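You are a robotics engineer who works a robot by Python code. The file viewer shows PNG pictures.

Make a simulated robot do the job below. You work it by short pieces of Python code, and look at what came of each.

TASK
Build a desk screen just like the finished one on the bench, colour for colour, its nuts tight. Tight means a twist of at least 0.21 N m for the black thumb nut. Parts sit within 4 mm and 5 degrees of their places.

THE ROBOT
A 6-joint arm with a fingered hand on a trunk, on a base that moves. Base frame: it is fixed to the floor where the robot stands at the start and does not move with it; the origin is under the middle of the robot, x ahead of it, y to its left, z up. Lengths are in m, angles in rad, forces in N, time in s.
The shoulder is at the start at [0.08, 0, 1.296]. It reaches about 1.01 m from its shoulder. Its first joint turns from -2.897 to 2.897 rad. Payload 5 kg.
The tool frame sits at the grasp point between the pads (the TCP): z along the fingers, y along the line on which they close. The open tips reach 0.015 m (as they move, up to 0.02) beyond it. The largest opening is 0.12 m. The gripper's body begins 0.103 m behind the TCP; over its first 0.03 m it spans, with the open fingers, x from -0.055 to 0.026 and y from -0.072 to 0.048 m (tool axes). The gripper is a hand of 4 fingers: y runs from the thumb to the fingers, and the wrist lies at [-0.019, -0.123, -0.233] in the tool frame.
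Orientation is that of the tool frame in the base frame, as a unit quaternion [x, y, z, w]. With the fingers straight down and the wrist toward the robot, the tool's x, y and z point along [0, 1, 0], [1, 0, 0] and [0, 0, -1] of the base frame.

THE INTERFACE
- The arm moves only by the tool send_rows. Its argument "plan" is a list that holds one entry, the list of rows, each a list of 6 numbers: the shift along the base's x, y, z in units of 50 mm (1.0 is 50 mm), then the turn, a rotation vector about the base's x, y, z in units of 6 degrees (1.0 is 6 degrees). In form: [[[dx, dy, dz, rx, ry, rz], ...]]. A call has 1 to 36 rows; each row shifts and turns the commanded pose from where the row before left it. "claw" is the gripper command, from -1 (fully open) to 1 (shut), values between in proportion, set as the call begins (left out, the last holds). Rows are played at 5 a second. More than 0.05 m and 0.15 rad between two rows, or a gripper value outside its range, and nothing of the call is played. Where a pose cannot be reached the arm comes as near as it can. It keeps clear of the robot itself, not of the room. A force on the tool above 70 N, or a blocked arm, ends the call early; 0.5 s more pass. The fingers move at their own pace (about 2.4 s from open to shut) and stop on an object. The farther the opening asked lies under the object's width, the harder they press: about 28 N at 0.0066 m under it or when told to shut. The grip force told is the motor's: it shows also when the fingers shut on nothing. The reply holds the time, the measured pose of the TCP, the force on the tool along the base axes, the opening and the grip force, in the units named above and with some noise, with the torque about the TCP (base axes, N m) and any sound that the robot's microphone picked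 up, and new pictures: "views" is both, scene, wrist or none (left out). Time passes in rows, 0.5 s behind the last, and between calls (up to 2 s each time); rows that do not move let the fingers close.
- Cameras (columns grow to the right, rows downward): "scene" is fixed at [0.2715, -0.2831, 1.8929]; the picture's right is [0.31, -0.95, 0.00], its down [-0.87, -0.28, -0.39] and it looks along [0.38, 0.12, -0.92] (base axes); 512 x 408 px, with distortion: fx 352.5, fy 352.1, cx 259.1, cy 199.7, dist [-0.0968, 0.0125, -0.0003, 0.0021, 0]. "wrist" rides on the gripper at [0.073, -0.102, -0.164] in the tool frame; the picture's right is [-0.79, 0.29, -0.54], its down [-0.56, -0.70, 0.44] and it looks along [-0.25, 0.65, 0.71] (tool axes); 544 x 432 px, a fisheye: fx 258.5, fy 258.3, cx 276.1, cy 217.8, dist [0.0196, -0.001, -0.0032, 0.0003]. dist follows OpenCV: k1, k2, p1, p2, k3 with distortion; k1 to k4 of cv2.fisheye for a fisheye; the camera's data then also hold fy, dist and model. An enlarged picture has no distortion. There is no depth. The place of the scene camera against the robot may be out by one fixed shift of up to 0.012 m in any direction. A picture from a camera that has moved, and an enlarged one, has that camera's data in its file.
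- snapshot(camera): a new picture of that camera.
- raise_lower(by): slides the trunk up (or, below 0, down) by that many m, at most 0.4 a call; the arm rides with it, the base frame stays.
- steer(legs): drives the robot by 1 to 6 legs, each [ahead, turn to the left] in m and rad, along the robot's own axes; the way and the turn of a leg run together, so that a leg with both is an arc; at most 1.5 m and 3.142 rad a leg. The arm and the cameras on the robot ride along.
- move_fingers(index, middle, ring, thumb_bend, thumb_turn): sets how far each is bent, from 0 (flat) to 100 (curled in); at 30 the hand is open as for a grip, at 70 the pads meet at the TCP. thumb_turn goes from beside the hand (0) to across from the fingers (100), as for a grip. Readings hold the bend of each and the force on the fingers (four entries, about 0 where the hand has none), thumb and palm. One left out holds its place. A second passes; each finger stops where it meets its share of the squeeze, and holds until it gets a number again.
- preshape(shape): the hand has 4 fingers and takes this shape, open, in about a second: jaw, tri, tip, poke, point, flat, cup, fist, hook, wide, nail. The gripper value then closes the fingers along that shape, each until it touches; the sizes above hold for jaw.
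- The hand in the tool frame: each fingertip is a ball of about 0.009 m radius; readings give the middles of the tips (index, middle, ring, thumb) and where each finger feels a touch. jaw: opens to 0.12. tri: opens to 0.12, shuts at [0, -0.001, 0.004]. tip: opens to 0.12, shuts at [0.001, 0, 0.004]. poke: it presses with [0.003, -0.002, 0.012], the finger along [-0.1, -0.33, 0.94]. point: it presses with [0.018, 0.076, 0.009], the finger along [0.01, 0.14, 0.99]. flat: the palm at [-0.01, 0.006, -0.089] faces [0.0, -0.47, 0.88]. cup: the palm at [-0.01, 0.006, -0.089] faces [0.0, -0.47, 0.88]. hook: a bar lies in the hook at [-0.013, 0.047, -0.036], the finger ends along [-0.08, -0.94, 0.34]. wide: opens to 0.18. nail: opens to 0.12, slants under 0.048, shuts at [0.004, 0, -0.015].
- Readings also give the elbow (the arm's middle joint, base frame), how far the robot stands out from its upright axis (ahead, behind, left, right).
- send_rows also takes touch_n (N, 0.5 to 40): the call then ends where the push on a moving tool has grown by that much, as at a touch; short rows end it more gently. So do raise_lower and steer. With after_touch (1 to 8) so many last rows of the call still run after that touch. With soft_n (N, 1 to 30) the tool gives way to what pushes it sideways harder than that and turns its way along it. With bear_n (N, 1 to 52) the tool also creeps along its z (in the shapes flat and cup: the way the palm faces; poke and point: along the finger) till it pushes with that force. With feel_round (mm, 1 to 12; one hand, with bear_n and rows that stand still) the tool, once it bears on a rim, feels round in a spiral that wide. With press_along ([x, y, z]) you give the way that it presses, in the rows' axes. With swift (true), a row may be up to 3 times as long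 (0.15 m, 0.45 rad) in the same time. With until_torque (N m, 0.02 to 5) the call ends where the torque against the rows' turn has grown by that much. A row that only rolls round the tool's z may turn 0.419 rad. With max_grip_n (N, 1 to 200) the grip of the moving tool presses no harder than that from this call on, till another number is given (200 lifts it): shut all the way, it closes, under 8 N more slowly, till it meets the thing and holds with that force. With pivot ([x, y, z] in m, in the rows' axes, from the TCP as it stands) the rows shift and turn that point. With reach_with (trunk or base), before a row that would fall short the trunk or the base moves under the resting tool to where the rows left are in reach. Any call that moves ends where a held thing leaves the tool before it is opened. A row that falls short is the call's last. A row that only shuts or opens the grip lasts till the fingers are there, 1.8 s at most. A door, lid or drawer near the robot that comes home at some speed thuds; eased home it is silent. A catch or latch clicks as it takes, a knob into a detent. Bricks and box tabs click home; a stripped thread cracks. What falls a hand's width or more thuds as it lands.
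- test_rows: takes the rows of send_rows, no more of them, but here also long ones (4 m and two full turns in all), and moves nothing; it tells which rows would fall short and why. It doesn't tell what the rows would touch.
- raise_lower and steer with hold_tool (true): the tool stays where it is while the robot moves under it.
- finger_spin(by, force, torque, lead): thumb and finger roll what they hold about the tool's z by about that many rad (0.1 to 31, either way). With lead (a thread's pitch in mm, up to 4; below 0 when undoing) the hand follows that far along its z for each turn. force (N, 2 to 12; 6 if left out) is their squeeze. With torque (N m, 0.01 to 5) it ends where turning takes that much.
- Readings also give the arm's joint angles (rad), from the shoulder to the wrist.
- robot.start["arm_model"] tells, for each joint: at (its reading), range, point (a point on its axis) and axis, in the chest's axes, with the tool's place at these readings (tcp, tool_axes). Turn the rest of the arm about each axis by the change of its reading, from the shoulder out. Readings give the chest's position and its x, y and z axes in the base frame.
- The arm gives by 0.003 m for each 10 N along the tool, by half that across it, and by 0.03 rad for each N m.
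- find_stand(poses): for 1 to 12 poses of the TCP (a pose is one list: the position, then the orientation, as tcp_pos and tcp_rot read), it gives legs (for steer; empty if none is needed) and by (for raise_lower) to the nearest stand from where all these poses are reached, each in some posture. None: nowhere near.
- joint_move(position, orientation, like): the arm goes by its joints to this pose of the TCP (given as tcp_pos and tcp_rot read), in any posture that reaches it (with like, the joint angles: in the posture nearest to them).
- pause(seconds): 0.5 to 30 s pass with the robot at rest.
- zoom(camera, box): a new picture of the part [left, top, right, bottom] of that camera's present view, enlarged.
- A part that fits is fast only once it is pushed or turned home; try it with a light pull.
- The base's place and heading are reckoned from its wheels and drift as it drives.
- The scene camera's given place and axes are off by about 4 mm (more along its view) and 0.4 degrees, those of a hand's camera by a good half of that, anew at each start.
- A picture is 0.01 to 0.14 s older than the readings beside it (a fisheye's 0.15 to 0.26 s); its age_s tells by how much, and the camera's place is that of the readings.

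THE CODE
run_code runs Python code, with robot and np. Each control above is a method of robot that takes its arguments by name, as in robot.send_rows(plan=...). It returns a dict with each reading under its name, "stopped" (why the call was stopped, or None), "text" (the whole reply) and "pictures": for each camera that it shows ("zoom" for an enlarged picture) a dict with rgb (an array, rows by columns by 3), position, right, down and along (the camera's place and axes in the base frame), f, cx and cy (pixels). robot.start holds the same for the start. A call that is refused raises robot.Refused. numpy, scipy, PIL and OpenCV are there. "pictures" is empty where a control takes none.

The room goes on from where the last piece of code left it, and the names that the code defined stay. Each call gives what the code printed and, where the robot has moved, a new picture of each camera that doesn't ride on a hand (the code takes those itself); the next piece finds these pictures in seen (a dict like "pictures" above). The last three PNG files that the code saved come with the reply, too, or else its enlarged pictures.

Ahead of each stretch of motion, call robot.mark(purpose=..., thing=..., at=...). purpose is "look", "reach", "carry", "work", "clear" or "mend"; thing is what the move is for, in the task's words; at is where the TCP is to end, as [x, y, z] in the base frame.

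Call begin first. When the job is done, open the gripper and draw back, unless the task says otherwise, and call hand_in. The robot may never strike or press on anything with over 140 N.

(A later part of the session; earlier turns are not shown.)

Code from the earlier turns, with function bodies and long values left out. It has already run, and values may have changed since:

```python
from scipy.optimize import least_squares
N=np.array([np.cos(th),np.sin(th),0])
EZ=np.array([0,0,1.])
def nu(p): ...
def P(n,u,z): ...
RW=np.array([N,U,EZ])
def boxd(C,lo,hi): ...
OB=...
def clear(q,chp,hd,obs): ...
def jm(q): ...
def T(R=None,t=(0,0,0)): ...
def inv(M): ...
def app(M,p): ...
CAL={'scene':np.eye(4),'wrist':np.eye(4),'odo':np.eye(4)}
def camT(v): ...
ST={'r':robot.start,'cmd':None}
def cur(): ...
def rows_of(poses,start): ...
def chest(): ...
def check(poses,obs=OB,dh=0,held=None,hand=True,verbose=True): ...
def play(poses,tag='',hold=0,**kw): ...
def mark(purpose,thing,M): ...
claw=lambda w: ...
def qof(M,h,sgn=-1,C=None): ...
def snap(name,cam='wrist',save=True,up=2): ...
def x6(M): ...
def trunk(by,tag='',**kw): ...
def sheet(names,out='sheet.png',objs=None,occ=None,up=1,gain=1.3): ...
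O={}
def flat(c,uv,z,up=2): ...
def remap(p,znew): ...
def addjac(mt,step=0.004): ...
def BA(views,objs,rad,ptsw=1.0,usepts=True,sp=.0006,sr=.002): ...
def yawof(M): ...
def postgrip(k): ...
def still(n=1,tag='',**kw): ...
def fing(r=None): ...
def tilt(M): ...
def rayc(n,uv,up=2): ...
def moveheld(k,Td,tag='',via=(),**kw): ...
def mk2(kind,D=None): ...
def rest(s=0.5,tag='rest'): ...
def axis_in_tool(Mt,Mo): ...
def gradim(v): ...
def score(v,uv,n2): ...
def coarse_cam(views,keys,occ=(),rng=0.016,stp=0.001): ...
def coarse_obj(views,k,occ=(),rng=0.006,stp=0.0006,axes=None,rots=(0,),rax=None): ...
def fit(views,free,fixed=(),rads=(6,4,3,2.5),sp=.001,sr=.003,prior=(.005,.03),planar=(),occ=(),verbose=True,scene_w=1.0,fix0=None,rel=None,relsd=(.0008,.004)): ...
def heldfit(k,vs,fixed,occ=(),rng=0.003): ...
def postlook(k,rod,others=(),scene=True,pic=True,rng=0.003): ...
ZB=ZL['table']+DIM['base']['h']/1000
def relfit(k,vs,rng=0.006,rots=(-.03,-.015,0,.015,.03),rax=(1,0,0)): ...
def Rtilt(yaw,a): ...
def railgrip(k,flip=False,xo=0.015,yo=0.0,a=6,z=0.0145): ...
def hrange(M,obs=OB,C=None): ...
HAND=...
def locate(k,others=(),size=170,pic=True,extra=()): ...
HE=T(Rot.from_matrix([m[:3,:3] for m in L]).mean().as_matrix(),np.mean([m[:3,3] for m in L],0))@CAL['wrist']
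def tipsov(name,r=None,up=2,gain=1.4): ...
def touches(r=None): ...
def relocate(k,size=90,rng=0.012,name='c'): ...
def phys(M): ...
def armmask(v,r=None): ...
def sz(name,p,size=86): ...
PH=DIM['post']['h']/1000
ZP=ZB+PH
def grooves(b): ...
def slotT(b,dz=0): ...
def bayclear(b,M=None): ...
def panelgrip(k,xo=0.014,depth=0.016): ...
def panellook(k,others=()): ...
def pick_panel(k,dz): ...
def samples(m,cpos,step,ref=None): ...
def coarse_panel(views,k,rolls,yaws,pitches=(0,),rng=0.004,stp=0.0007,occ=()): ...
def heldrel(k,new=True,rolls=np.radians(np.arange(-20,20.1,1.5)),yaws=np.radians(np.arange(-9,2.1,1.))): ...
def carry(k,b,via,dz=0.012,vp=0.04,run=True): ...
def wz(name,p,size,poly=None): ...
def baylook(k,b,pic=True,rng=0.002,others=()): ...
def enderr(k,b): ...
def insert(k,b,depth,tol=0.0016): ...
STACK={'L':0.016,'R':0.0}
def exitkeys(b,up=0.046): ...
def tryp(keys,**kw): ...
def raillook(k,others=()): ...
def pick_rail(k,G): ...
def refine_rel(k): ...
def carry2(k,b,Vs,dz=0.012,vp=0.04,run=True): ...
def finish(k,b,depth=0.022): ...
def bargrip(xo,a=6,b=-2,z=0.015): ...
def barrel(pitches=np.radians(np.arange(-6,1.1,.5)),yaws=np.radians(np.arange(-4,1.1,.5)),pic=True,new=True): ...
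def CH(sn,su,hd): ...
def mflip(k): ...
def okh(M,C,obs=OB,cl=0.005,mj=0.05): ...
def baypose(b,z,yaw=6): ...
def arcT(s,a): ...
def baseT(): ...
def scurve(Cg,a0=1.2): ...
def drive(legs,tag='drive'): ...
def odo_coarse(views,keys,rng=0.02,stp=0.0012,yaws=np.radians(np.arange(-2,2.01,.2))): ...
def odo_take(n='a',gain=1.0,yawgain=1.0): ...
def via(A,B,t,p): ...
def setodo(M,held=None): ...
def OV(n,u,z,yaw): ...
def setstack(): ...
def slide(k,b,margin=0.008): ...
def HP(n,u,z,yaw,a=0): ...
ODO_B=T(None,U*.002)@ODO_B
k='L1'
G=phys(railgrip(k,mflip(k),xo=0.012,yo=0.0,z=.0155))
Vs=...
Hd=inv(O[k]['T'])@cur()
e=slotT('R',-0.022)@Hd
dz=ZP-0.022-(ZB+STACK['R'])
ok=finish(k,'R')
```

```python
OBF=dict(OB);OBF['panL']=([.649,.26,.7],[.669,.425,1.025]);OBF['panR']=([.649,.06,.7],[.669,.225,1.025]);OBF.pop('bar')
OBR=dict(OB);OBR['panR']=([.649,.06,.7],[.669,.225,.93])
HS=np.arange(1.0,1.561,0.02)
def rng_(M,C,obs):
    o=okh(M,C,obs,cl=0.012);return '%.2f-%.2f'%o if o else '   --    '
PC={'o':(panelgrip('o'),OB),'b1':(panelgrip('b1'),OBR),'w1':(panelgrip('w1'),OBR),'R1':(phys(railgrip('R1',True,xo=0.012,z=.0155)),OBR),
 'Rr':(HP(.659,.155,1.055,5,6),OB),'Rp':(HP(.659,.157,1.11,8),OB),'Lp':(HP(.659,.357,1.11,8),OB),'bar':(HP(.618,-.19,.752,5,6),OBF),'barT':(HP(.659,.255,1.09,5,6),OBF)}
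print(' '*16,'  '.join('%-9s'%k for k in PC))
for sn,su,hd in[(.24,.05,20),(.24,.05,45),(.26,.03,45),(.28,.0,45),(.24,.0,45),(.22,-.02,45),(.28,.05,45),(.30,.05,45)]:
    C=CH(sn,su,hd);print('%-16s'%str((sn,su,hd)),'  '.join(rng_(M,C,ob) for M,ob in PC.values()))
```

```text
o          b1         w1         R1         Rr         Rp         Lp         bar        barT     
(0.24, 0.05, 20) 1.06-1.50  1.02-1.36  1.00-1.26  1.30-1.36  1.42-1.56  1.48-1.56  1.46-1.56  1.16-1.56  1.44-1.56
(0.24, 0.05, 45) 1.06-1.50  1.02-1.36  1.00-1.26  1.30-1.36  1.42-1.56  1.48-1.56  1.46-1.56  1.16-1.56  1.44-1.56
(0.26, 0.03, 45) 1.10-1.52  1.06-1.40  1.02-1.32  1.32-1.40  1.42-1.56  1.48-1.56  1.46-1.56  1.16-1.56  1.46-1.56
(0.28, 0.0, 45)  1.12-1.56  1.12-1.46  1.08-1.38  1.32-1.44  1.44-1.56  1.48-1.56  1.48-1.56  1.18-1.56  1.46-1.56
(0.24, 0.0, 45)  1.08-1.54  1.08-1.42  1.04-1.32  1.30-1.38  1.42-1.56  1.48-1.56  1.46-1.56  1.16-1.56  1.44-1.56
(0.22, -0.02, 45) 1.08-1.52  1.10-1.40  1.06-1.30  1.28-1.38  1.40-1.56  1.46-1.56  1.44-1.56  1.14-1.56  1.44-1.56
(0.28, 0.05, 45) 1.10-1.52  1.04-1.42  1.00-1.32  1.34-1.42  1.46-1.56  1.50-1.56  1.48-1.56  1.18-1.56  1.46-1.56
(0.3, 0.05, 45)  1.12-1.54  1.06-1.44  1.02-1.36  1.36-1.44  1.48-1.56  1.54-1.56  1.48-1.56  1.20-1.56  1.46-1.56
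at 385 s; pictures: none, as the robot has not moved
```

```python
def yawrange(p,C,h,obs,a=0,hand=True):
    hd=np.arctan2(C[1,0],C[0,0]);s=''
    for y in range(-120,141,10):
        M=HP(*p,y,a);q=qof(M,h,C=C)
        ok=q is not None and jm(q)>.05 and q[3]>.7 and clear(q,np.r_[C[:2,3],h],hd,obs)[0]>.012
        if ok and hand:
            e=np.array([app(M,x) for x,_ in HAND[3:]])@RW.T;rr=np.array([x for _,x in HAND[3:]])
            ok=min((boxd(e,*b)-rr).min() for kk,b in obs.items() if kk not in('table',))>.008
        s+='#' if ok else ('|' if y==0 else '.')
    return s
OBN=dict(OBF);OBN['top']=([.646,.02,1.0],[.672,.466,1.037])
for sn,su,hd in[(.26,.03,45),(.26,.03,20),(.24,.02,45),(.27,.06,45)]:
    C=CH(sn,su,hd);print(sn,su,hd,'  yaw -120..140')
    for nm,p,hs in[('rL',(.659,.443,1.06),(1.46,1.52,1.56)),('rM',(.659,.243,1.06),(1.46,1.52,1.56)),('rR',(.659,.042,1.06),(1.46,1.52,1.56)),('n1',(.761,.005,.735),(1.2,1.28,1.36,1.44)),('n2',(.542,.016,.735),(1.2,1.28,1.36,1.44)),('n3',(.552,-.0915,.735),(1.2,1.28,1.36,1.44))]:
        print('  ',nm,'  '.join('%.2f '%h+yawrange(p,C,h,OBN,hand=nm[0]=='n') for h in hs))
```

```text
0.26 0.03 45   yaw -120..140
   rL 1.46 ...........#############...  1.52 .........#################.  1.56 ........###################
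   rM 1.46 ...........#########.......  1.52 .........#############.....  1.56 ........###############....
   rR 1.46 .........#######...........  1.52 .......############........  1.56 ......##############.......
   n1 1.20 ............|....###.......  1.28 ............|....#####.....  1.36 ............|....########..  1.44 ............|....#####.....
   n2 1.20 ............|..............  1.28 .....#......##.............  1.36 ....#.......##.....###.....  1.44 ....#.......##.....######..
   n3 1.20 .....##.....####...........  1.28 .....#############.........  1.36 .....###############.......  1.44 .....##################....
0.26 0.03 20   yaw -120..140
   rL 1.46 ...........#############...  1.52 .........#################.  1.56 ........###################
   rM 1.46 ...........#########.......  1.52 .........#############.....  1.56 ........###############....
   rR 1.46 .........#######...........  1.52 .......############........  1.56 ......##############.......
   n1 1.20 ............|....###.......  1.28 ............|....#####.....  1.36 ............|....########..  1.44 ............|....#####.....
   n2 1.20 ............|..............  1.28 ............|..............  1.36 ....#.......|......###.....  1.44 ....#.......|......######..
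   n3 1.20 .....##.....####...........  1.28 ...........#######.........  1.36 ...........#########.......  1.44 ...........############....
0.24 0.02 45   yaw -120..140
   rL 1.46 ..........###############..  1.52 .........##################  1.56 .......####################
   rM 1.46 ...........#########.......  1.52 .........#############.....  1.56 ........###############....
   rR 1.46 .........########..........  1.52 .......############........  1.56 ......##############.......
   n1 1.20 ............|....###.......  1.28 ............|....######....  1.36 ............|....########..  1.44 ............|....####......
   n2 1.20 .......#....|..............  1.28 .....##.....|#.....#.......  1.36 ....##......|#.....###.....  1.44 ....###.....|#.....######..
   n3 1.20 .....###########...........  1.28 .....#############.........  1.36 .....###############.......  1.44 .....###################...
0.27 0.06 45   yaw -120..140
   rL 1.46 ...........############....  1.52 .........################..  1.56 ........##################.
   rM 1.46 ...........########........  1.52 .........############......  1.56 ........##############.....
   rR 1.46 ........########...........  1.52 ......############.........  1.56 .....##############........
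   n1 1.20 ............|....##........  1.28 ............|....####......  1.36 ............|....#######...  1.44 ............|....#####.....
   n2 1.20 ............|..............  1.28 ....#......###.............  1.36 ...........###.....##......  1.44 ....#......###.....#####...
   n3 1.20 .....##....####............  1.28 .....############..........  1.36 .....##############........  1.44 .....#################.....
at 385 s; pictures: none, as the robot has not moved
```

```python
CC=CH(.255,.04,45)
def rcurve(Cg,a0=1.6):
    D=inv(baseT())@Cg;hd=np.arctan2(D[1,0],D[0,0])
    def f(x):
        Rr,a=x;b=hd-a;M=arcT(-Rr*abs(a),a)@arcT(-Rr*abs(b),b);return M[:2,3]-D[:2,3]
    s=least_squares(f,[.12,a0]);Rr,a=s.x;b=hd-a;print('res',s.fun.round(4),'R',Rr);return [[float(-Rr*abs(a)),float(a)],[float(-Rr*abs(b)),float(b)]]
legs=rcurve(CC);print(legs)
B0=baseT();Hb=inv(B0)@T(None,EZ*.25)@cur();M=B0
for s,a in legs:
    for t in np.linspace(.2,1,5):
        X=M@arcT(s*t,a*t);print('base',nu(X[:3,3])[:2].round(3),round(float(yawof(X))),'hand',nu((X@Hb)[:3,3]).round(3))
    M=M@arcT(s,a)
```

```text
res [ 0. -0.] R 0.1016635748774881
[[-0.23464890881095682, 2.3080922453664017], [-0.17920183139664286, -1.762694569934157]]
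base [0.175 0.302] 40 hand [0.645 0.349 1.103]
base [0.147 0.264] 67 hand [0.547 0.516 1.103]
base [0.139 0.218] 93 hand [0.385 0.622 1.103]
base [0.152 0.174] 120 hand [0.193 0.645 1.103]
base [0.183 0.14 ] 146 hand [0.01  0.579 1.103]
base [0.209 0.115] 126 hand [0.198 0.587 1.103]
base [0.224 0.083] 106 hand [0.377 0.53  1.103]
base [0.228 0.047] 85 hand [0.526 0.414 1.103]
base [0.219 0.013] 65 hand [0.625 0.254 1.103]
base [ 0.198 -0.017] 45 hand [0.663 0.07  1.103]
at 385 s; pictures: none, as the robot has not moved
```

```python
CC=CH(.255,.04,50)
D=inv(baseT())@CC;hd=np.arctan2(D[1,0],D[0,0])
f=lambda x:(arcT(-.02,x[0])@arcT(-x[1],0)@arcT(-.03,hd-x[0]))[:2,3]-D[:2,3]
s=least_squares(f,[1.3,.3]);a,L=s.x;legs=[[-.02,float(a)],[float(-L),0.],[-.03,float(hd-a)]];print(legs,s.fun)
h0=ST['r']['chest position'][2];c=cur();up=1.55-h0;E=T(None,EZ*(1.112-c[2,3]))@c
mark('clear','rail',E)
r=still(1,'open',claw=claw(0.033))
r=trunk(up,'up')
if not r['stopped']:
    pp=tryp([E]);r=play(pp,'clear')
    if not r['stopped']:
        mark('reach','orange panel',panelgrip('o'));r=drive(legs);ST['wv']=snap('w')
```

```text
[[-0.02, 1.3585020215281545], [-0.3016029224135298, 0.0], [-0.03, -0.7258378834961934]] [0. 0.]
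open t386.3 nuz [0.6583 0.1552 0.853 ]  F [ 0.2 -0.6 -0.2] M [-0.04  0.01 -0.02] w 0.0332 g 0.1 h 1.3592 stop: None
up t389.2 nuz [0.6586 0.1549 1.0423]  F [-0.4  0.1  0. ] M [ 0.   -0.01  0.  ] w 0.0325 g 0.0 h 1.5472 stop: None
4 rows; clear {'h:pM': (57, 0), 'h:pR': (58, 0)} max dq [0.   0.03 0.   0.05 0.01 0.07 0.04] q6 -1.84 -1.68 end q [ 1.03  0.05  0.    2.24  0.59 -1.84 -0.53]
clear t390.4 nuz [0.6574 0.1558 1.1119]  err mm [-0.7  0.5 -0.1] mrad [-3. -1.  2.] F [0.2 0.7 0.3] M [ 0.   -0.01  0.  ] w 0.0325 g 0.0 h 1.5472 stop: None
drive t399.0 nuz [0.6561 0.0972 1.1128]  F [-0.3 -0.4  0.8] M [-0.01 -0.    0.  ] w 0.0325 g 0.0 h 1.5495 stop: None
  base [ 0.2019 -0.0213] 48.86 shoulder [0.2545 0.039 ]
   chest axes: [[0.8725, 0.4886, -0.0004], [-0.4886, 0.8725, -0.0001], [0.0003, 0.0003, 1.0]] [0.1831, -0.0941, 0.509]
at 399 s; pictures: scene, w.png
```

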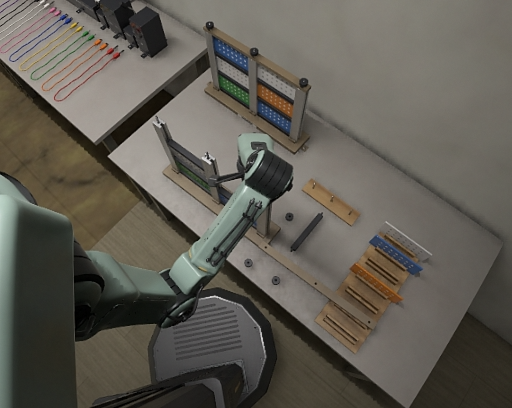

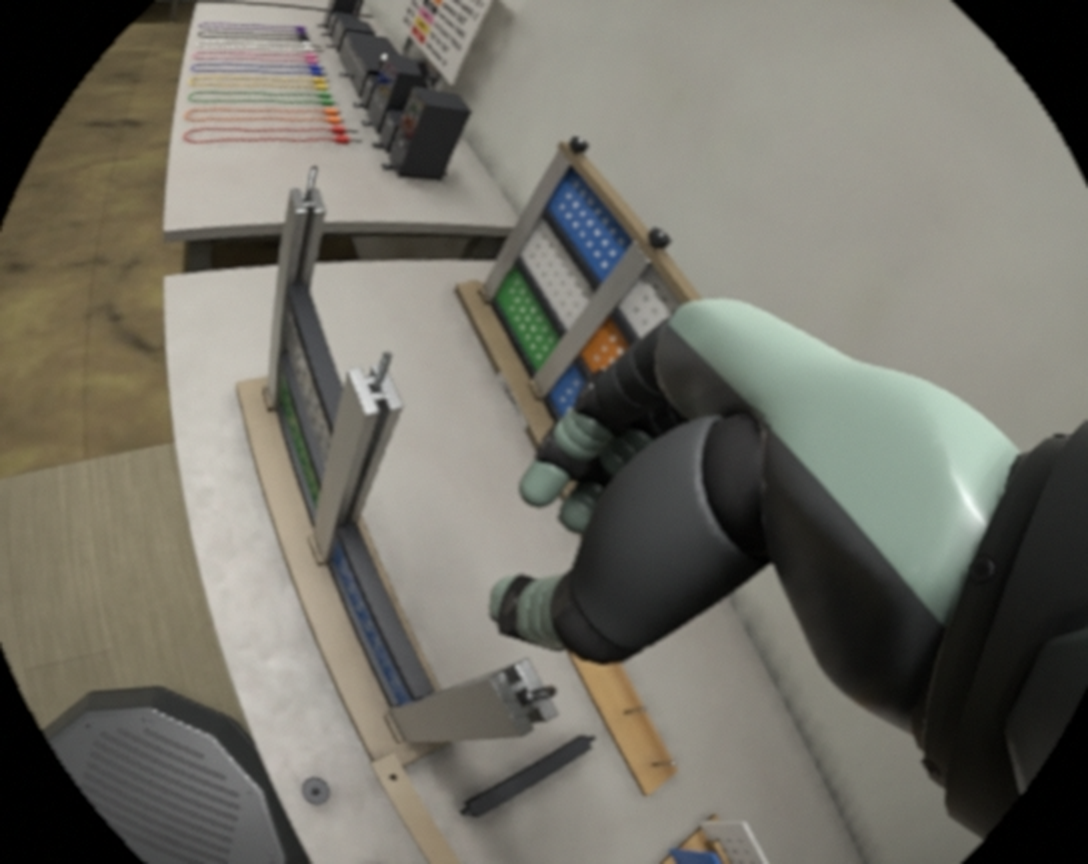

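```python
wz('a',P(.66,.33,.90),170);wz('b',P(.66,.03,.83),130);wz('e',P(.66,.17,.76),130);wz('f',P(.66,.243,1.03),60)
KS=['R1','n2','base','p1','p2','p3','L1','L2','bar'];vs=['a','b','e','f']
W=odo_coarse(vs,KS,rng=0.015,stp=0.001,yaws=np.radians(np.arange(-2.5,2.51,.2)));print(x6(W))
x=fit(vs,[],KS,sp=.003,sr=.006);odo_take('a')
sheet(vs,objs=[O[k] for k in KS]);print(x6(CAL['odo']))
```

```text
[ 1.  -3.7  0.   0.   0.   8.7]
  fix [-1.3  1.1  2.2 -0.1  1.5 -0.3] d [] sd []
   a/base:98/118 a/p1:161/213 a/p2:177/212 a/L1:27/33 a/L2:56/64 b/R1:87/97 b/n2:17/32 b/base:46/83 b/p3:131/200 b/L1:35/44 b/bar:50/76 e/base:48/118 e/p2:97/115 e/p3:96/159 e/L1:55/76 f/p2:40/72
  hand by camera - reckoned: mm [ 0.4  0.3 -2.6] mrad [-0.5 -1.3 -0.6]
  shoulder [0.2567 0.0386] heading 49.32
[-0.8  0.9  0.   0.   0.  -0.9]
at 399 s; pictures: sheet.png
```

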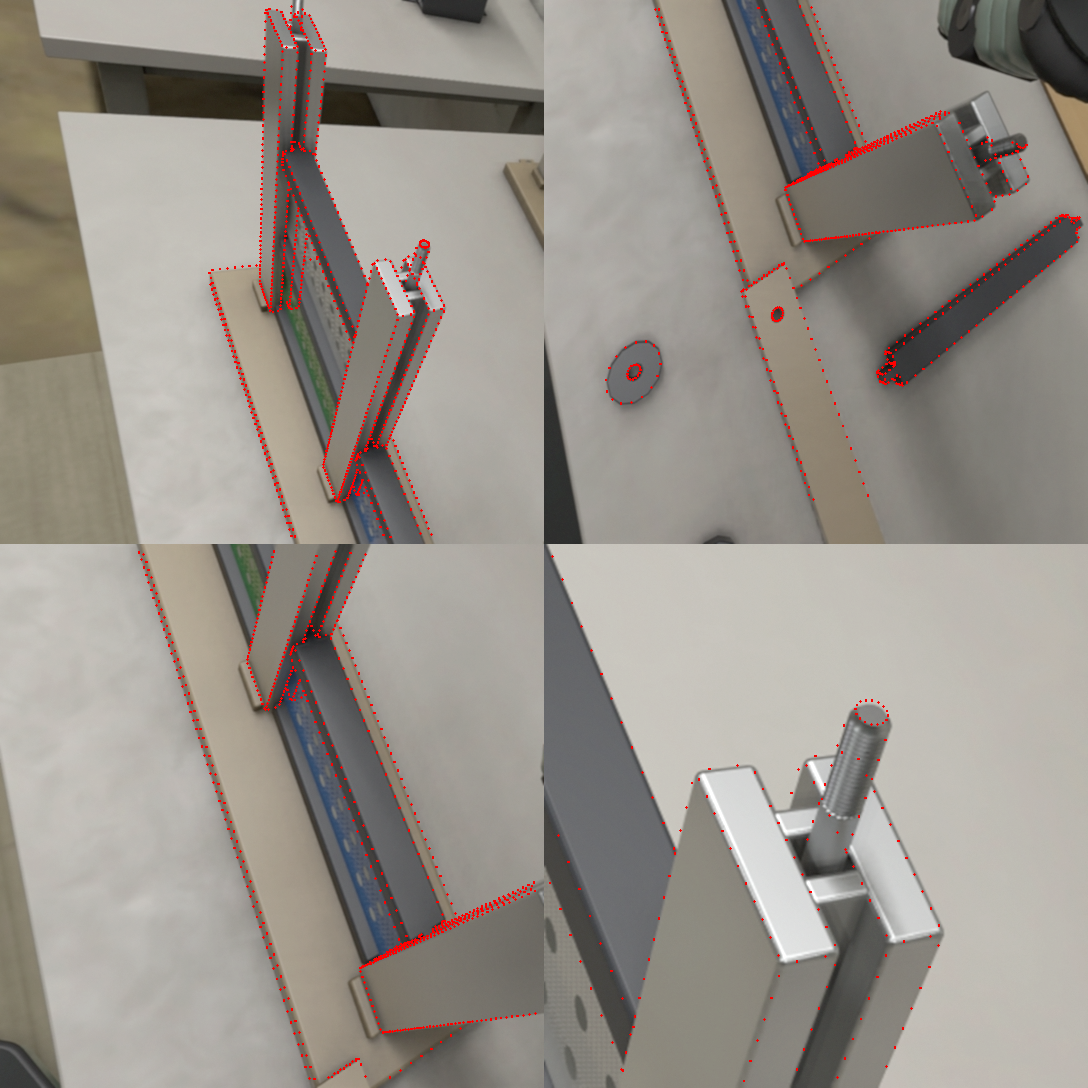

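```python
ODO_C=CAL['odo'].copy();k='o';G=panelgrip(k);h0=ST['r']['chest position'][2];hg=1.50
print(okh(G,chest()),qof(G,hg).round(2))
c=cur();A=T(None,EZ*(h0-hg+.04))@G;V=via(c,A,.45,P(.685,-.09,1.10))
pp=tryp([V,A],blend=1.2)
if pp:
    mark('reach','orange panel',G);r=play(pp,'over o')
    if not r['stopped']:
        r=trunk(hg-h0,'down');rest();panellook(k,['b1']);print((nu((camT('a')@inv(HE))[:3,3]-cur()[:3,3])*1000).round(1))
```

```text
(np.float64(1.08), np.float64(1.52)) [ 1.7   0.44  0.    0.9   0.57 -0.94 -1.06]
16 rows; clear {'h:rR': (42, 1)} max dq [0.08 0.05 0.   0.15 0.01 0.1  0.04] q6 -1.84 -1.06 end q [ 1.7   0.4   0.    1.08  0.52 -1.06 -0.97]
over o t402.5 nuz [ 0.7329 -0.3411  0.8864]  err mm [ 1.5 -0.1  0.5] mrad [5. 4. 1.] F [-0.7 -1.   0.1] M [-0.02 -0.01 -0.03] w 0.0325 g 0.0 h 1.5485 stop: None
down t403.7 nuz [ 0.7322 -0.341   0.8384]  err mm [0.8 0.1 2. ] mrad [2. 6. 1.] F [-1.7 -0.6  0.8] M [ 0.02  0.02 -0.01] w 0.0325 g 0.1 h 1.5022 stop: None
rest t404.2 nuz [ 0.7321 -0.3407  0.8382]  err mm [0.7 0.3 1.8] mrad [2. 6. 1.] F [-1.2  0.3  0.6] M [-0.01  0.01 -0.03] w 0.0325 g 0.0 h 1.5022 stop: None
  fix [-0.6  1.4 -0.4  0.1 -1.3 -1.9] d [-0.2 -0.   0.5  2.1  5.6 -1.3] sd [0.3 0.2 0.6 3.4 2.8 2.7]
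   a/o:101/117 a/b1:44/57 c/o:36/45 c/b1:48/49
  moved [-0.5  0.1  0.5  2.1  5.6 -1.3] top middle in tool [-13.8  -1.3  28.6]
[ 1.3 -0.3  0. ]
at 404 s; pictures: scene, sheet.png
```

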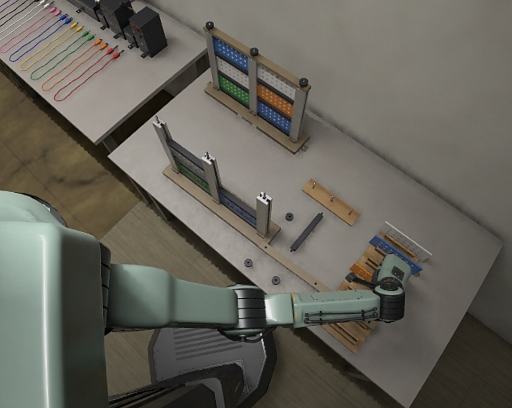

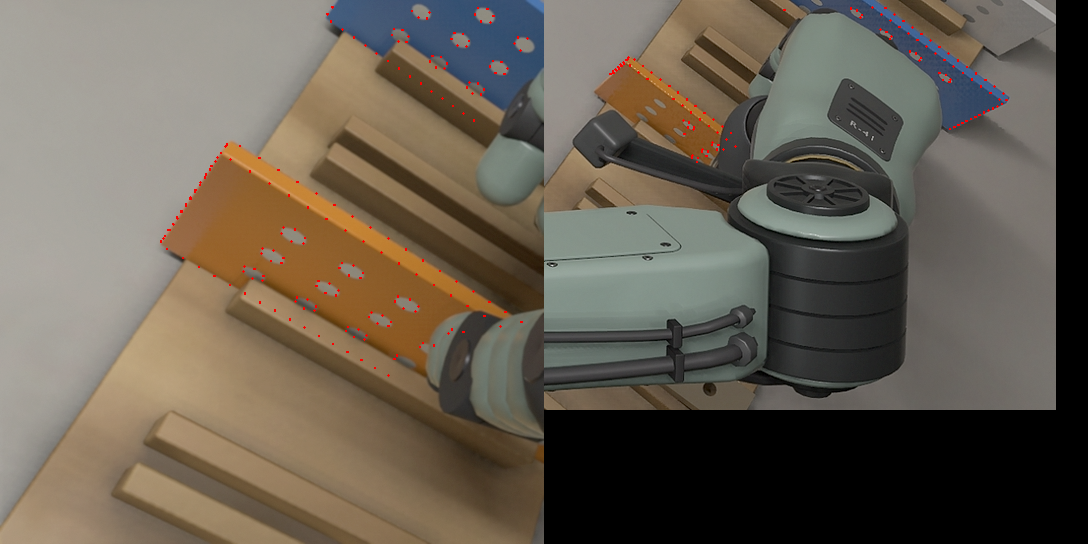

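```python
ok=pick_panel(k,0.040);print(ok)
if ok:
    mark('carry','orange panel',slotT('R',STACK['R']-PH+0.072))
    r=trunk(1.552-ST['r']['chest position'][2],'lift');fing()
    heldrel(k)
    Vs=[OV(.725,-.25,.93,-6),OV(.71,-.09,1.05,-2),OV(.705,.138,1.055,0)]
    carry2(k,'R',Vs,run=False)
```

```text
down t406.2 nuz [ 0.7323 -0.3405  0.797 ]  err mm [0.9 0.5 0.6] mrad [4. 5. 1.] F [ 0.2  1.1 -0.3] M [0. 0. 0.] w 0.0325 g 0.0 h 1.5022 stop: None
  fix [ 1.  -0.9 -1.4  0.2 -0.6 -2.4] d [] sd []
   a/o:94/117
  top middle in tool [-13.4  -1.9  -9. ]
grip t408.3 nuz [ 0.7327 -0.3414  0.7971]  err mm [ 1.3 -0.4  0.7] mrad [1. 4. 6.] F [1.3 1.2 0.2] M [-0.01 -0.04  0.22] w 0.0008 g 28.0 h 1.5022 stop: None
   ff [15.1, 6.8, 4.9, 0.0, 25.4, 0.0] bend [70.0, 71.0, 71.0, 69.0, 100.0] tips [[2.7, 7.4, 3.3], [-14.7, 6.3, 3.3], [-35.4, 5.6, 1.0], [0.3, -11.1, 2.6]] ['touch: [[0.0024, 0.0014, 0.0036], [-0.0138, 0.0009, 0.0043], [-0.0346, 0.0, 0.0011], [0.0002, -0.0035, 0.0024]]']
True
lift t409.5 nuz [ 0.7329 -0.341   0.8466]  err mm [ 1.5 -0.   0.4] mrad [ 2.  3. -1.] F [ 0.1  1.  -0.5] M [ 0.   -0.04  0.01] w 0.0007 g 28.0 h 1.5484 stop: None
   ff [17.8, 6.1, 0.8, 0.1, 24.1, 0.1] bend [70.0, 71.0, 71.0, 69.0, 100.0] tips [[3.2, 8.0, 4.4], [-13.4, 6.1, 4.2], [-35.6, 2.5, -1.1], [2.1, -10.3, 2.9]] ['touch: [[0.0041, 0.0036, 0.0045], [-0.013, -0.0001, 0.0033], [-0.0337, -0.004, -0.0009], [-0.002, -0.0033, 0.0032]]']
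  fix [-0.3  2.1  0.3 -2.8 -0.2 -1.7] d [ -5.2  -1.2   0.9 -12.2 -44.3 -35.6] sd [0.5 0.2 0.8 3.3 2.7 3.1]
   a/o:101/104 b/o:84/97 c/o:59/60
  [ 0.7252 -0.3546  0.7756] yaw -13.2 tilt [3.3  0.25] in tool [-14.1  -4.7   2.2] [  -30.5    85.8   252.1  2442.2 -1130.2  1119.4]
19 rows; clear {'h:rack': (-3, 0), 'h:rM': (9, 18), 'h:rR': (10, 18), 'h:pM': (12, 18), 'h:pR': (12, 18)} max dq [0.12 0.06 0.   0.18 0.07 0.1  0.08] q6 -1.68 -0.97 end q [ 0.6  -0.1   0.    2.38 -0.04 -1.58  0.05]
at 410 s; pictures: scene, sheet.png
```

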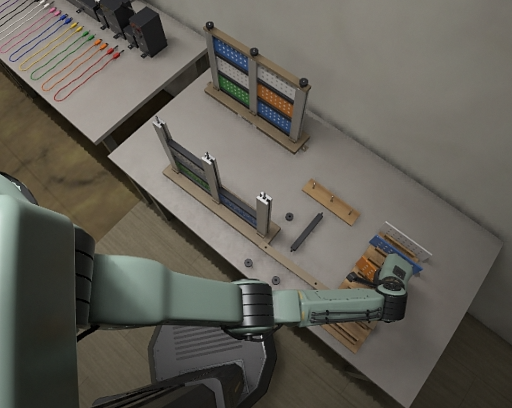

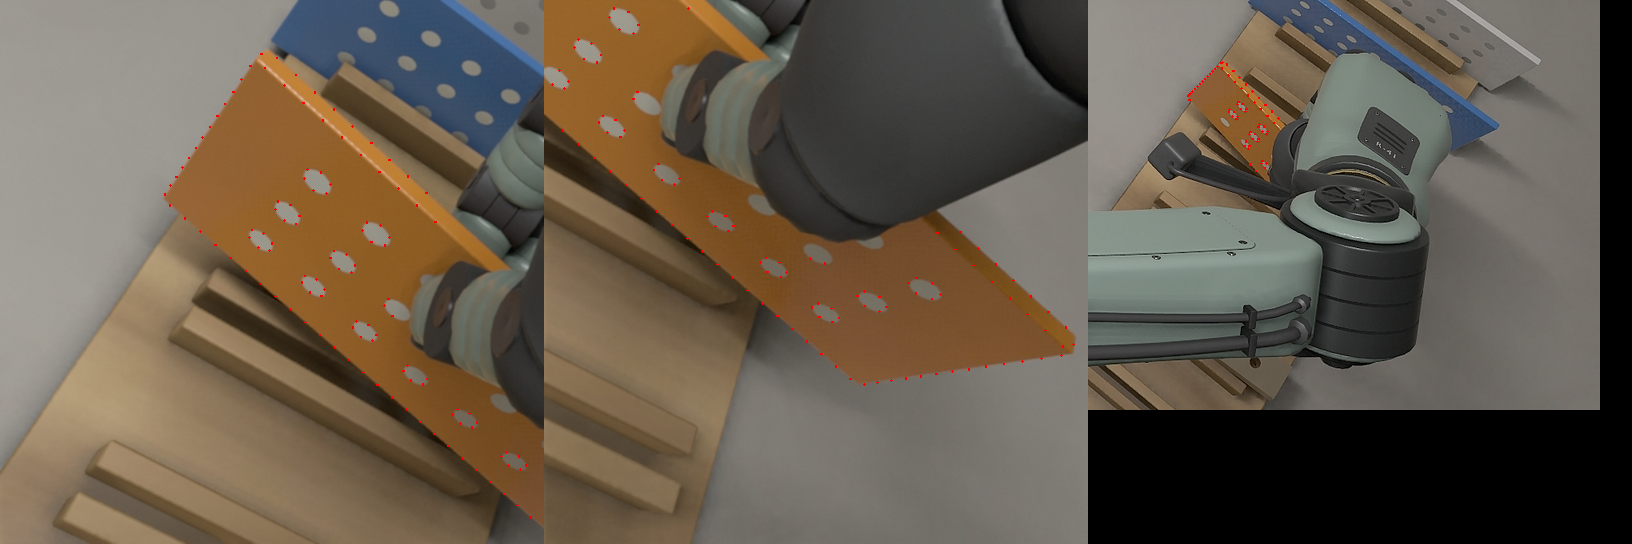

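```python
OB['rack']=([.53,-.45,.7],[.94,-.257,.747]);OB['b1']=([.845,-.45,.7],[.861,-.265,.805]);OB['w1']=([.905,-.452,.7],[.921,-.268,.805])
if carry2(k,'R',Vs):
    S=baylook(k,'R');fing()
```

```text
19 rows; clear {'h:rack': (35, 0), 'h:rM': (9, 18), 'h:rR': (10, 18), 'h:pM': (12, 18), 'h:pR': (12, 18)} max dq [0.12 0.06 0.   0.18 0.07 0.1  0.08] q6 -1.68 -0.97 end q [ 0.6  -0.1   0.    2.38 -0.04 -1.58  0.05]
over bay t413.9 nuz [0.6577 0.1565 1.107 ]  err mm [-0.2  0.2 -0.4] mrad [1. 3. 0.] F [-1.1 -0.3 -0.3] M [ 0.01  0.05 -0.01] w 0.0 g 27.2 h 1.5478 stop: None
  fix [-3.3  1.  -0.5  3.9  3.8 -3.4] d [-0.7  0.3 -0.4  5.  -3.   9.3 -0.   0.1  3.  -0.  -0.1  1. ] sd [0.1 0.1 0.2 1.8 1.3 1.3 0.1 0.1 2.8 0.1 0.1 3.6]
   a/o:42/45 a/p2:113/142 b/o:112/118 b/p2:128/203 b/p3:43/63 b/base:40/63 b2/o:58/67 b2/p3:85/113 c/o:96/107 c/p2:45/80 c/p3:117/140 c/base:60/65 d/o:72/78 d/p2:19/33
  ends (across, along, up) L [-3.7  3.5 12.7] R [-0.5  3.6 10.3] roll 0.7 gap 174.6 posts [([0.6584, 0.2432], 0.7), ([0.6593, 0.0426], -0.4)]
  rel [  -32.     85.6   251.3  2431.4 -1143.8  1155.2]
   ff [17.7, 4.8, 3.0, 0.0, 25.5, 0.0] bend [70.0, 71.0, 71.0, 69.0, 100.0] tips [[4.9, 10.0, 4.6], [-13.4, 6.1, 4.2], [-35.2, 2.5, 0.0], [0.3, -9.1, 2.9]] ['touch: [[0.006, 0.003, 0.0034], [-0.0129, 0.0001, 0.0043], [-0.0337, -0.0042, -0.0003], [-0.0014, -0.0029, 0.003]]']
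at 414 s; pictures: scene, sheet.png
```

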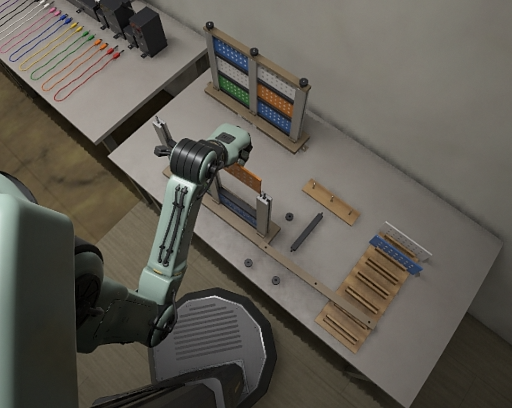

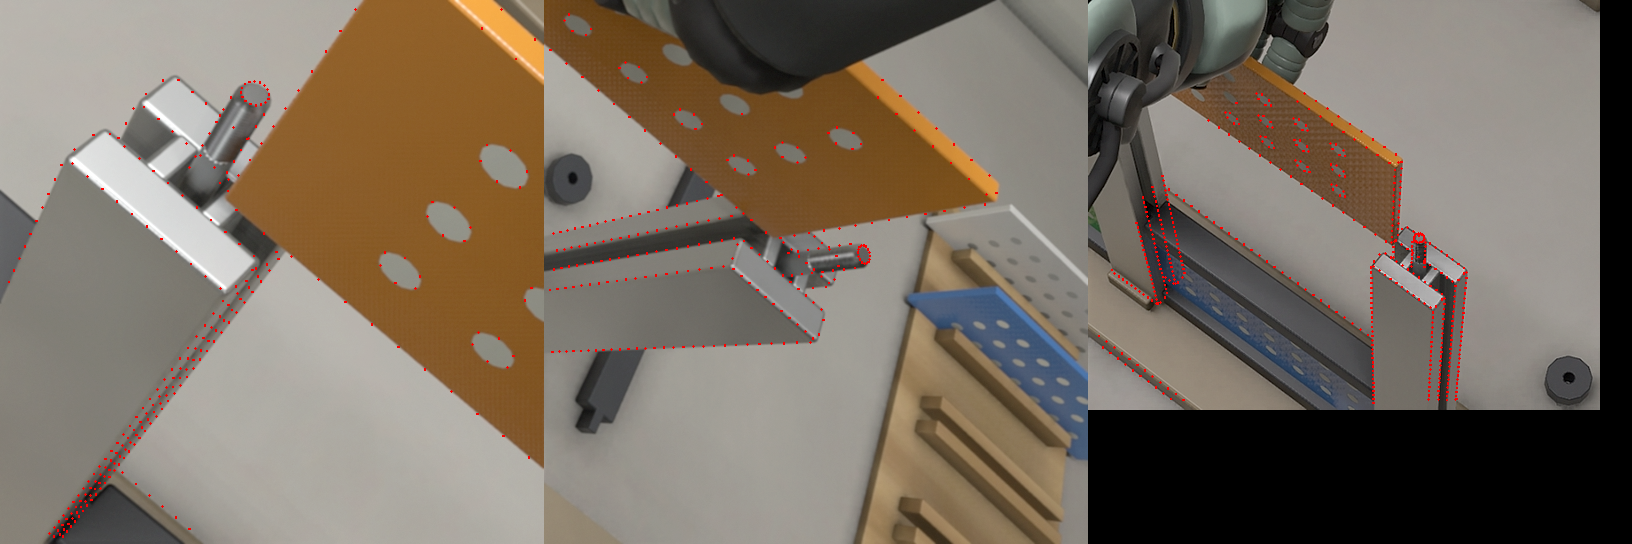

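```python
ok=finish(k,'R',0.025);print(STACK)
```

```text
align t415.0 nuz [0.6593 0.1543 1.0999]  err mm [-0.1  0.6  0.6] mrad [-1.  2. -2.] F [-0.2  0.2 -0.5] M [ 0.02 -0.   -0.03] w 0.0 g 27.8 h 1.5478 stop: None
  ends (across, along, up) L [ 0.3 -0.   3.1] R [-0.4 -0.   3.6] roll 0.1 gap 174.5 posts [([0.6584, 0.2431], 0.6), ([0.6594, 0.0427], -0.3)]
  rel [  -31.9    85.6   251.5  2431.3 -1143.2  1154.9]
enter t416.8 nuz [0.6579 0.1538 1.0714]  err mm [-1.3  0.3  0.4] mrad [4. 2. 2.] F [-0.2  0.2 -0.1] M [-0.    0.03 -0.03] w 0.0 g 28.3 h 1.5478 stop: None
   ff [17.3, 4.2, 2.8, 0.0, 24.3, 0.0] bend [70.0, 71.0, 71.0, 69.0, 100.0] tips [[4.9, 10.0, 4.6], [-13.4, 6.1, 4.2], [-35.2, 2.5, 0.0], [0.3, -9.1, 2.9]] ['touch: [[0.0054, 0.003, 0.0038], [-0.0131, -0.0003, 0.0036], [-0.0341, -0.0036, -0.001], [-0.0013, -0.0026, 0.0028]]']
  hand clear (np.float64(31.4), np.float64(37.0))
slide t419.1 nuz [0.6591 0.1533 0.9276]  err mm [-0.1 -0.2  0.9] mrad [5. 1. 2.] F [-0.1  0.9 -0.2] M [ 0.03 -0.02 -0.01] w 0.0 g 27.4 h 1.4059 stop: None
seat t420.6 nuz [0.6598 0.1528 0.9193]  F [0.2 0.5 1.1] M [-0.01 -0.04 -0.08] w 0.0 g 27.5 h 1.4058 stop: stopped in row 5: the force on the tool changed by as much as was asked; the commanded pose now lies on the row's line, as far along as the tool got
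  above its place by -0.3 mm
done True
{'L': 0.20800000000000002, 'R': 0.192}
at 421 s; pictures: scene, none.png, sheet.png
```

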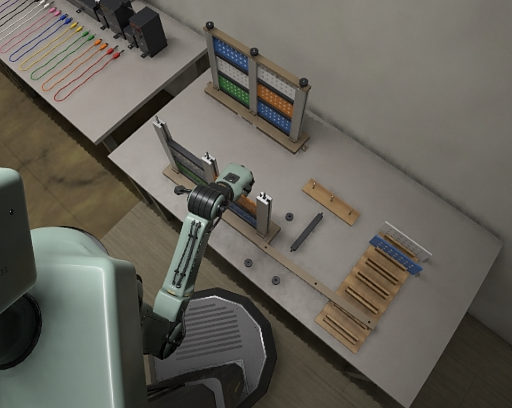

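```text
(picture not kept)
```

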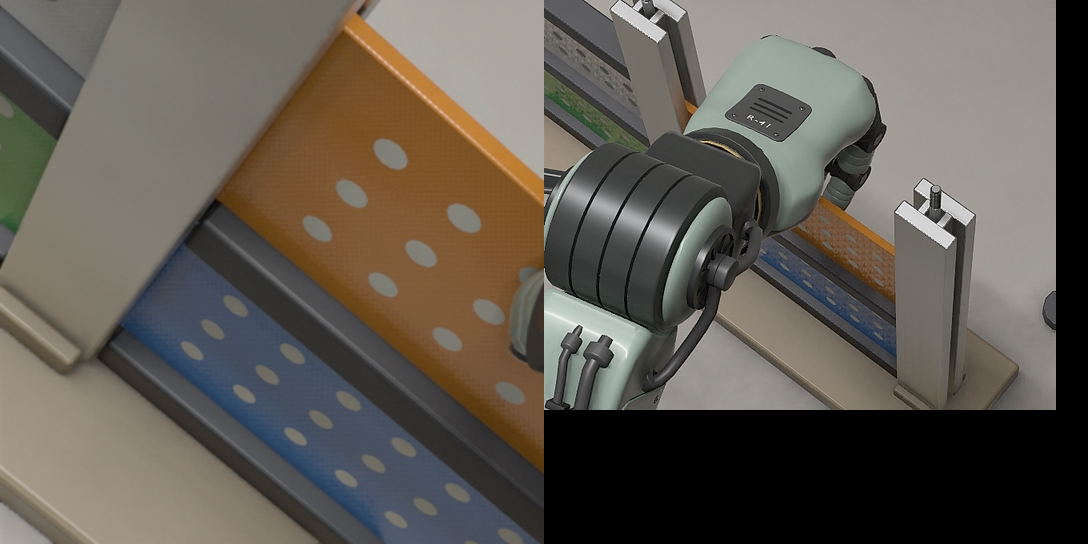

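```python
k='R1';G=phys(railgrip(k,True,xo=0.012,z=.0155));print(okh(G,chest()))
h0=ST['r']['chest position'][2];hg=1.385;A=T(None,EZ*(h0-hg+.03))@G;c=cur()
V1=T(None,EZ*.055+N*.003)@c;V2=HP(.775,.125,.99,15,2);V3=HP(.775,-.05,.95,55,4);V4=T(None,EZ*.05)@A
pp=tryp([V1,V2,V3,V4,A],blend=0.7);check([G],dh=hg-h0);check([T(None,EZ*.03)@G],dh=hg-h0)
```

```text
(np.float64(1.32), np.float64(1.38))
18 rows; clear {'h:table': (52, 17), 'h:rM': (55, 0), 'rR': (40, 2), 'h:rR': (52, 5), 'h:pM': (40, 0), 'pR': (36, 0), 'h:pR': (37, 0), 'h:panR': (7, 0), 'mast': (59, 0)} max dq [0.1  0.11 0.   0.14 0.13 0.1  0.16] q6 -1.96 -1.44 end q [ 1.29  0.54  0.    0.96  0.57 -1.83 -1.87]
1 rows; clear {'h:table': (1, 0), 'h:base': (35, 0)} max dq  q6 -1.73 -1.73 end q [ 1.29  0.57  0.    0.82  0.56 -1.73 -1.93]
1 rows; clear {'h:table': (31, 0), 'h:base': (49, 0)} max dq  q6 -1.83 -1.83 end q [ 1.29  0.54  0.    0.96  0.57 -1.83 -1.87]
at 421 s; pictures: scene
```

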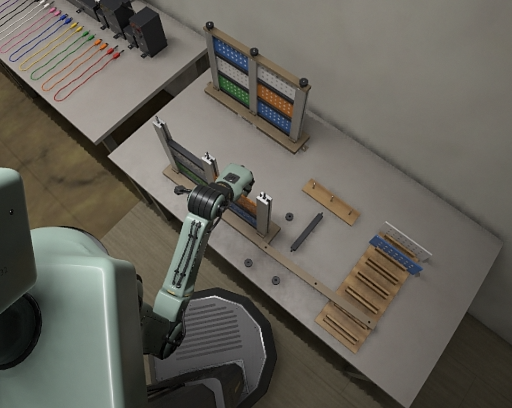

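```python
print(qof(G,h0).round(2));A=T(None,EZ*.03)@G;V4=T(None,EZ*.06)@A
pp=tryp([V1,V2,V3,V4,A],blend=0.7)
if pp and robot.test_rows(plan=[rows_of(pp+[T(None,-EZ*.003)@G],cur())])['text'].startswith('every'):
    mark('clear','orange panel',V1)
    r=still(1,'open',claw=claw(0.036))
    mark('reach','rail',G)
    r=play(pp,'over R1',hold=2)
    if not r['stopped']:
        t=raillook(k,['n1']);fing();print((nu((camT('a')@inv(HE))[:3,3]-cur()[:3,3])*1000).round(1))
```

```text
[ 1.29  0.6   0.    0.7   0.55 -1.66 -1.98]
18 rows; clear {'h:table': (31, 17), 'h:rM': (55, 0), 'rR': (40, 2), 'h:rR': (52, 5), 'h:pM': (40, 0), 'pR': (36, 0), 'h:pR': (37, 0), 'h:base': (49, 17), 'h:panR': (7, 0), 'mast': (59, 0)} max dq [0.11 0.11 0.   0.16 0.13 0.1  0.16] q6 -1.94 -1.44 end q [ 1.29  0.56  0.    0.87  0.56 -1.76 -1.91]
open t422.3 nuz [0.6602 0.1529 0.9192]  F [ 0.9 -0.8  0.5] M [-0.    0.01 -0.01] w 0.0388 g 0.1 h 1.4059 stop: None
over R1 t426.3 nuz [ 0.7435 -0.0786  0.7658]  err mm [-0.9 -1.1 -0.1] mrad [-0. -1. -7.] F [0.2 0.1 0. ] M [0.   0.   0.03] w 0.0386 g 0.1 h 1.4059 stop: None
  fix [ 0.7 -0.1  0.7  1.3  2.  -0.6] d [ 0.7 -0.7 -2.9] sd [0.8 0.8 4. ]
   a/R1:32/46
  moved [ 0.7 -0.7  0.   0.   0.  -2.9] middle in tool [-13.7  -2.9  37.1] yaw in tool -0.1
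   ff [0.0, 0.0, 0.0, 0.1, 0.1, 0.0] bend [58.0, 58.0, 58.0, 57.0, 100.0] tips [[6.2, 26.2, 3.8], [-13.8, 27.7, 3.7], [-36.2, 27.6, -0.3], [-0.1, -27.8, 3.4]] []
[1.6 2.1 0.8]
at 426 s; pictures: scene, sheet.png
```

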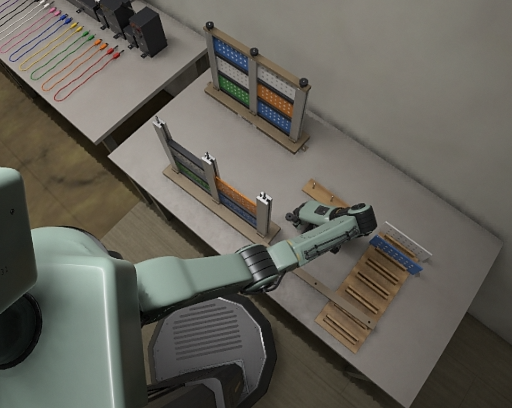

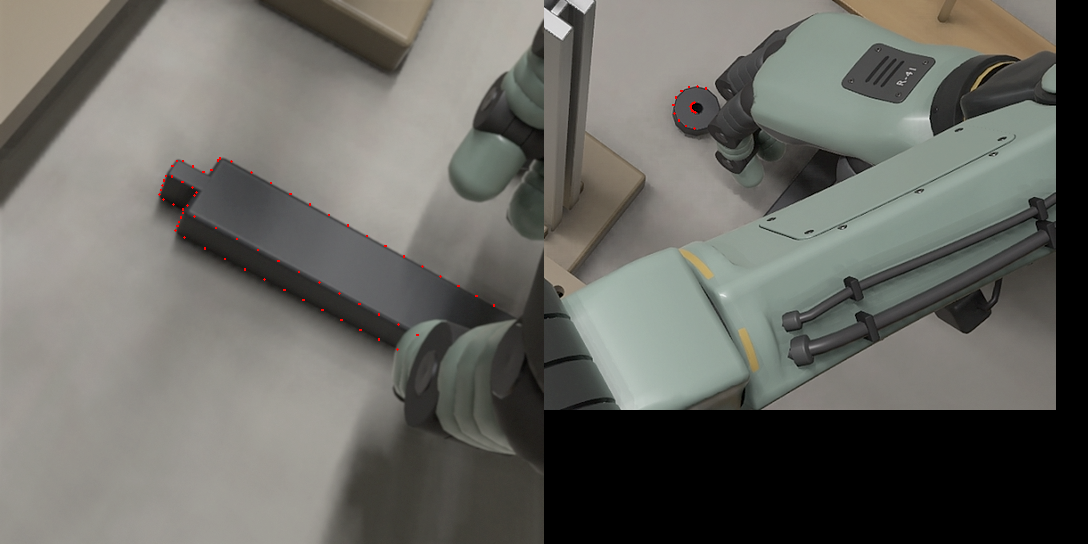

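```python
G=T(None,G[:3,1]*-0.002+G[:3,0]*0.001)@G
ok=pick_rail(k,G);print(ok)
if ok:
    mark('carry','rail',slotT('R',STACK['R']-PH+0.0155))
    r=trunk(1.50-ST['r']['chest position'][2],'lift');fing()
    heldrel(k,rolls=np.radians([-3,0,3]));refine_rel(k)
    Vs=[OV(.76,-.06,1.0,45),OV(.73,.02,1.065,12),OV(.71,.14,1.06,0)]
    carry2(k,'R',Vs,run=False)
```

```text
down t428.2 nuz [ 0.7416 -0.0787  0.7347]  err mm [-1.8  0.8  0.2] mrad [-0. -1. -7.] F [0.6 0.4 0.6] M [ 0.04 -0.02 -0.03] w 0.038 g 0.0 h 1.4059 stop: None
   ff [0.0, 0.4, 0.0, 0.0, 0.1, 0.0] bend [58.0, 58.0, 58.0, 57.0, 100.0] tips [[7.1, 26.6, 4.8], [-13.8, 27.7, 3.7], [-36.2, 27.6, -0.3], [0.4, -29.8, 3.1]] ['touch: [-, [-0.0195, 0.0237, 0.0141], -, -]']
  middle in tool [-11.4  -0.7   6.6] 45 45
grip t429.9 nuz [ 0.7415 -0.0787  0.7347]  err mm [-1.9  0.8  0.2] mrad [-0. -1. -7.] F [-0.5  0.2  1.6] M [0.02 0.02 0.04] w 0.013 g 28.2 h 1.4059 stop: None
   ff [17.4, 5.8, 3.9, 0.0, 27.1, 0.0] bend [65.0, 67.0, 68.0, 65.0, 100.0] tips [[6.9, 16.5, 5.4], [-14.0, 15.6, 4.9], [-35.2, 13.2, -1.0], [1.0, -17.2, 3.0]] ['touch: [[0.0083, 0.01, 0.0053], [-0.0135, 0.0082, 0.0043], [-0.0345, 0.0075, -0.0006], [0.0014, -0.0103, 0.0034]]']
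True
lift t431.6 nuz [ 0.7433 -0.0789  0.831 ]  err mm [-0.1  0.6  2.4] mrad [-0. -1. -7.] F [ 0.1 -1.1 -0.3] M [-0.04  0.01  0.  ] w 0.0125 g 28.4 h 1.499 stop: None
   ff [17.7, 5.9, 4.2, 0.0, 27.6, 0.0] bend [65.0, 67.0, 68.0, 65.0, 100.0] tips [[8.8, 16.0, 5.5], [-14.0, 15.6, 4.9], [-35.2, 13.2, -1.0], [1.0, -17.2, 3.0]] ['touch: [[0.0081, 0.01, 0.005], [-0.013, 0.0082, 0.004], [-0.0353, 0.0071, -0.0001], [0.0009, -0.0107, 0.0023]]']
  fix [-0.   0.   0.3  0.3 -0.1  0. ] d [ -0.8   0.2   1.1 -22.9  20.7 -18. ] sd [ 1.   1.   1.  10.2  8.9  6.3]
   a/R1:31/36 b/R1:17/24
  [ 0.7514 -0.0784  0.8111] yaw 82.9 tilt [-0.97  1.25] in tool [-10.8  -2.5   5.7] [   -2.8    57.3   217.4  2359.  -1315.6  1004. ]
  fix [ 0.1  0.   0.1  0.   0.1 -0. ] d [-0.3  0.4  0.1 -8.3  1.  -6.7] sd [ 1.   1.   1.  10.1  8.9  6.3]
   a/R1:31/36 b/R1:17/24
  [ 0.7515 -0.0786  0.8114] yaw 82.9 tilt [-0.94  1.3 ] [   -2.8    57.3   217.3  2358.5 -1315.7  1005.7]
17 rows; clear {'h:rM': (4, 16), 'h:rR': (5, 16), 'h:pM': (12, 16), 'h:pR': (12, 16)} max dq [0.13 0.07 0.   0.19 0.12 0.05 0.17] q6 -1.85 -1.6 end q [ 0.67 -0.1   0.    2.37  0.04 -1.6   0.15]
at 432 s; pictures: scene, sheet.png
```

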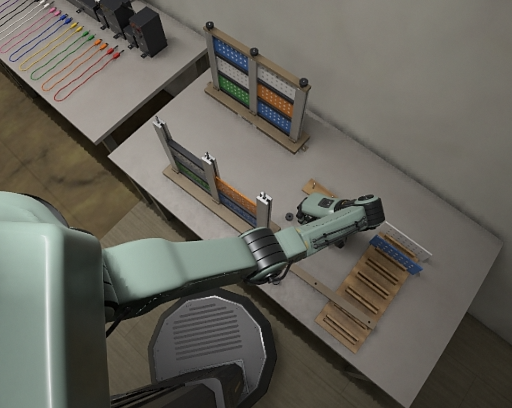

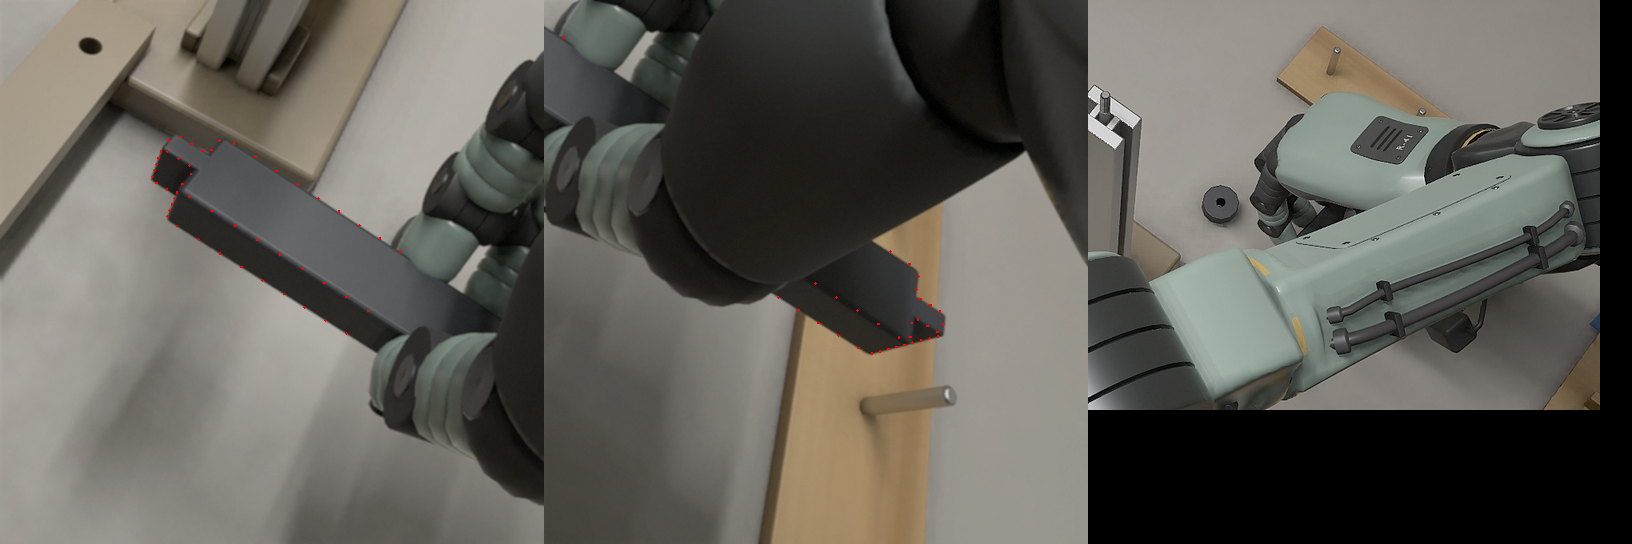

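```python
Vs=[OV(.772,-.07,1.0,48),OV(.742,.03,1.065,10),OV(.71,.14,1.06,0)]
if carry2(k,'R',Vs):
    S=baylook(k,'R')
```

```text
17 rows; clear {'h:rM': (4, 16), 'h:rR': (5, 16), 'h:pM': (12, 16), 'h:pR': (12, 16)} max dq [0.13 0.07 0.   0.19 0.11 0.05 0.17] q6 -1.87 -1.6 end q [ 0.67 -0.1   0.    2.37  0.04 -1.6   0.15]
over bay t435.7 nuz [0.6558 0.1508 1.0541]  err mm [-0.9  0.3  0.2] mrad [-2.  0. -2.] F [ 0.2  0.3 -0.4] M [0.01 0.01 0.03] w 0.0124 g 28.4 h 1.5 stop: None
  fix [-3.7  1.2  1.6 -0.1  2.4 -4.5] d [-0.7  0.3 -2.5  1.9  4.   6.1  0.   0.1  0.5 -0.1 -0.1 -3.7] sd [0.2 0.1 0.3 4.4 5.2 2.6 0.1 0.1 2.8 0.1 0.1 3.3]
   a/R1:28/30 a/p2:63/86 b/R1:35/36 b/p2:156/217 b/p3:21/47 b/base:31/65 b2/R1:20/23 b2/p3:77/102 c/R1:34/44 c/p3:114/137 c/base:33/45 d/R1:13/13
  ends (across, along, up) L [-5.7  0.  10.6] R [-0.5  0.1 10.1] roll 0.1 gap 174.7 posts [([0.6584, 0.2432], 0.6), ([0.6593, 0.0426], -0.5)]
  rel [   -2.4    57.5   217.   2351.  -1341.6  1027.7]
at 436 s; pictures: scene, sheet.png
```

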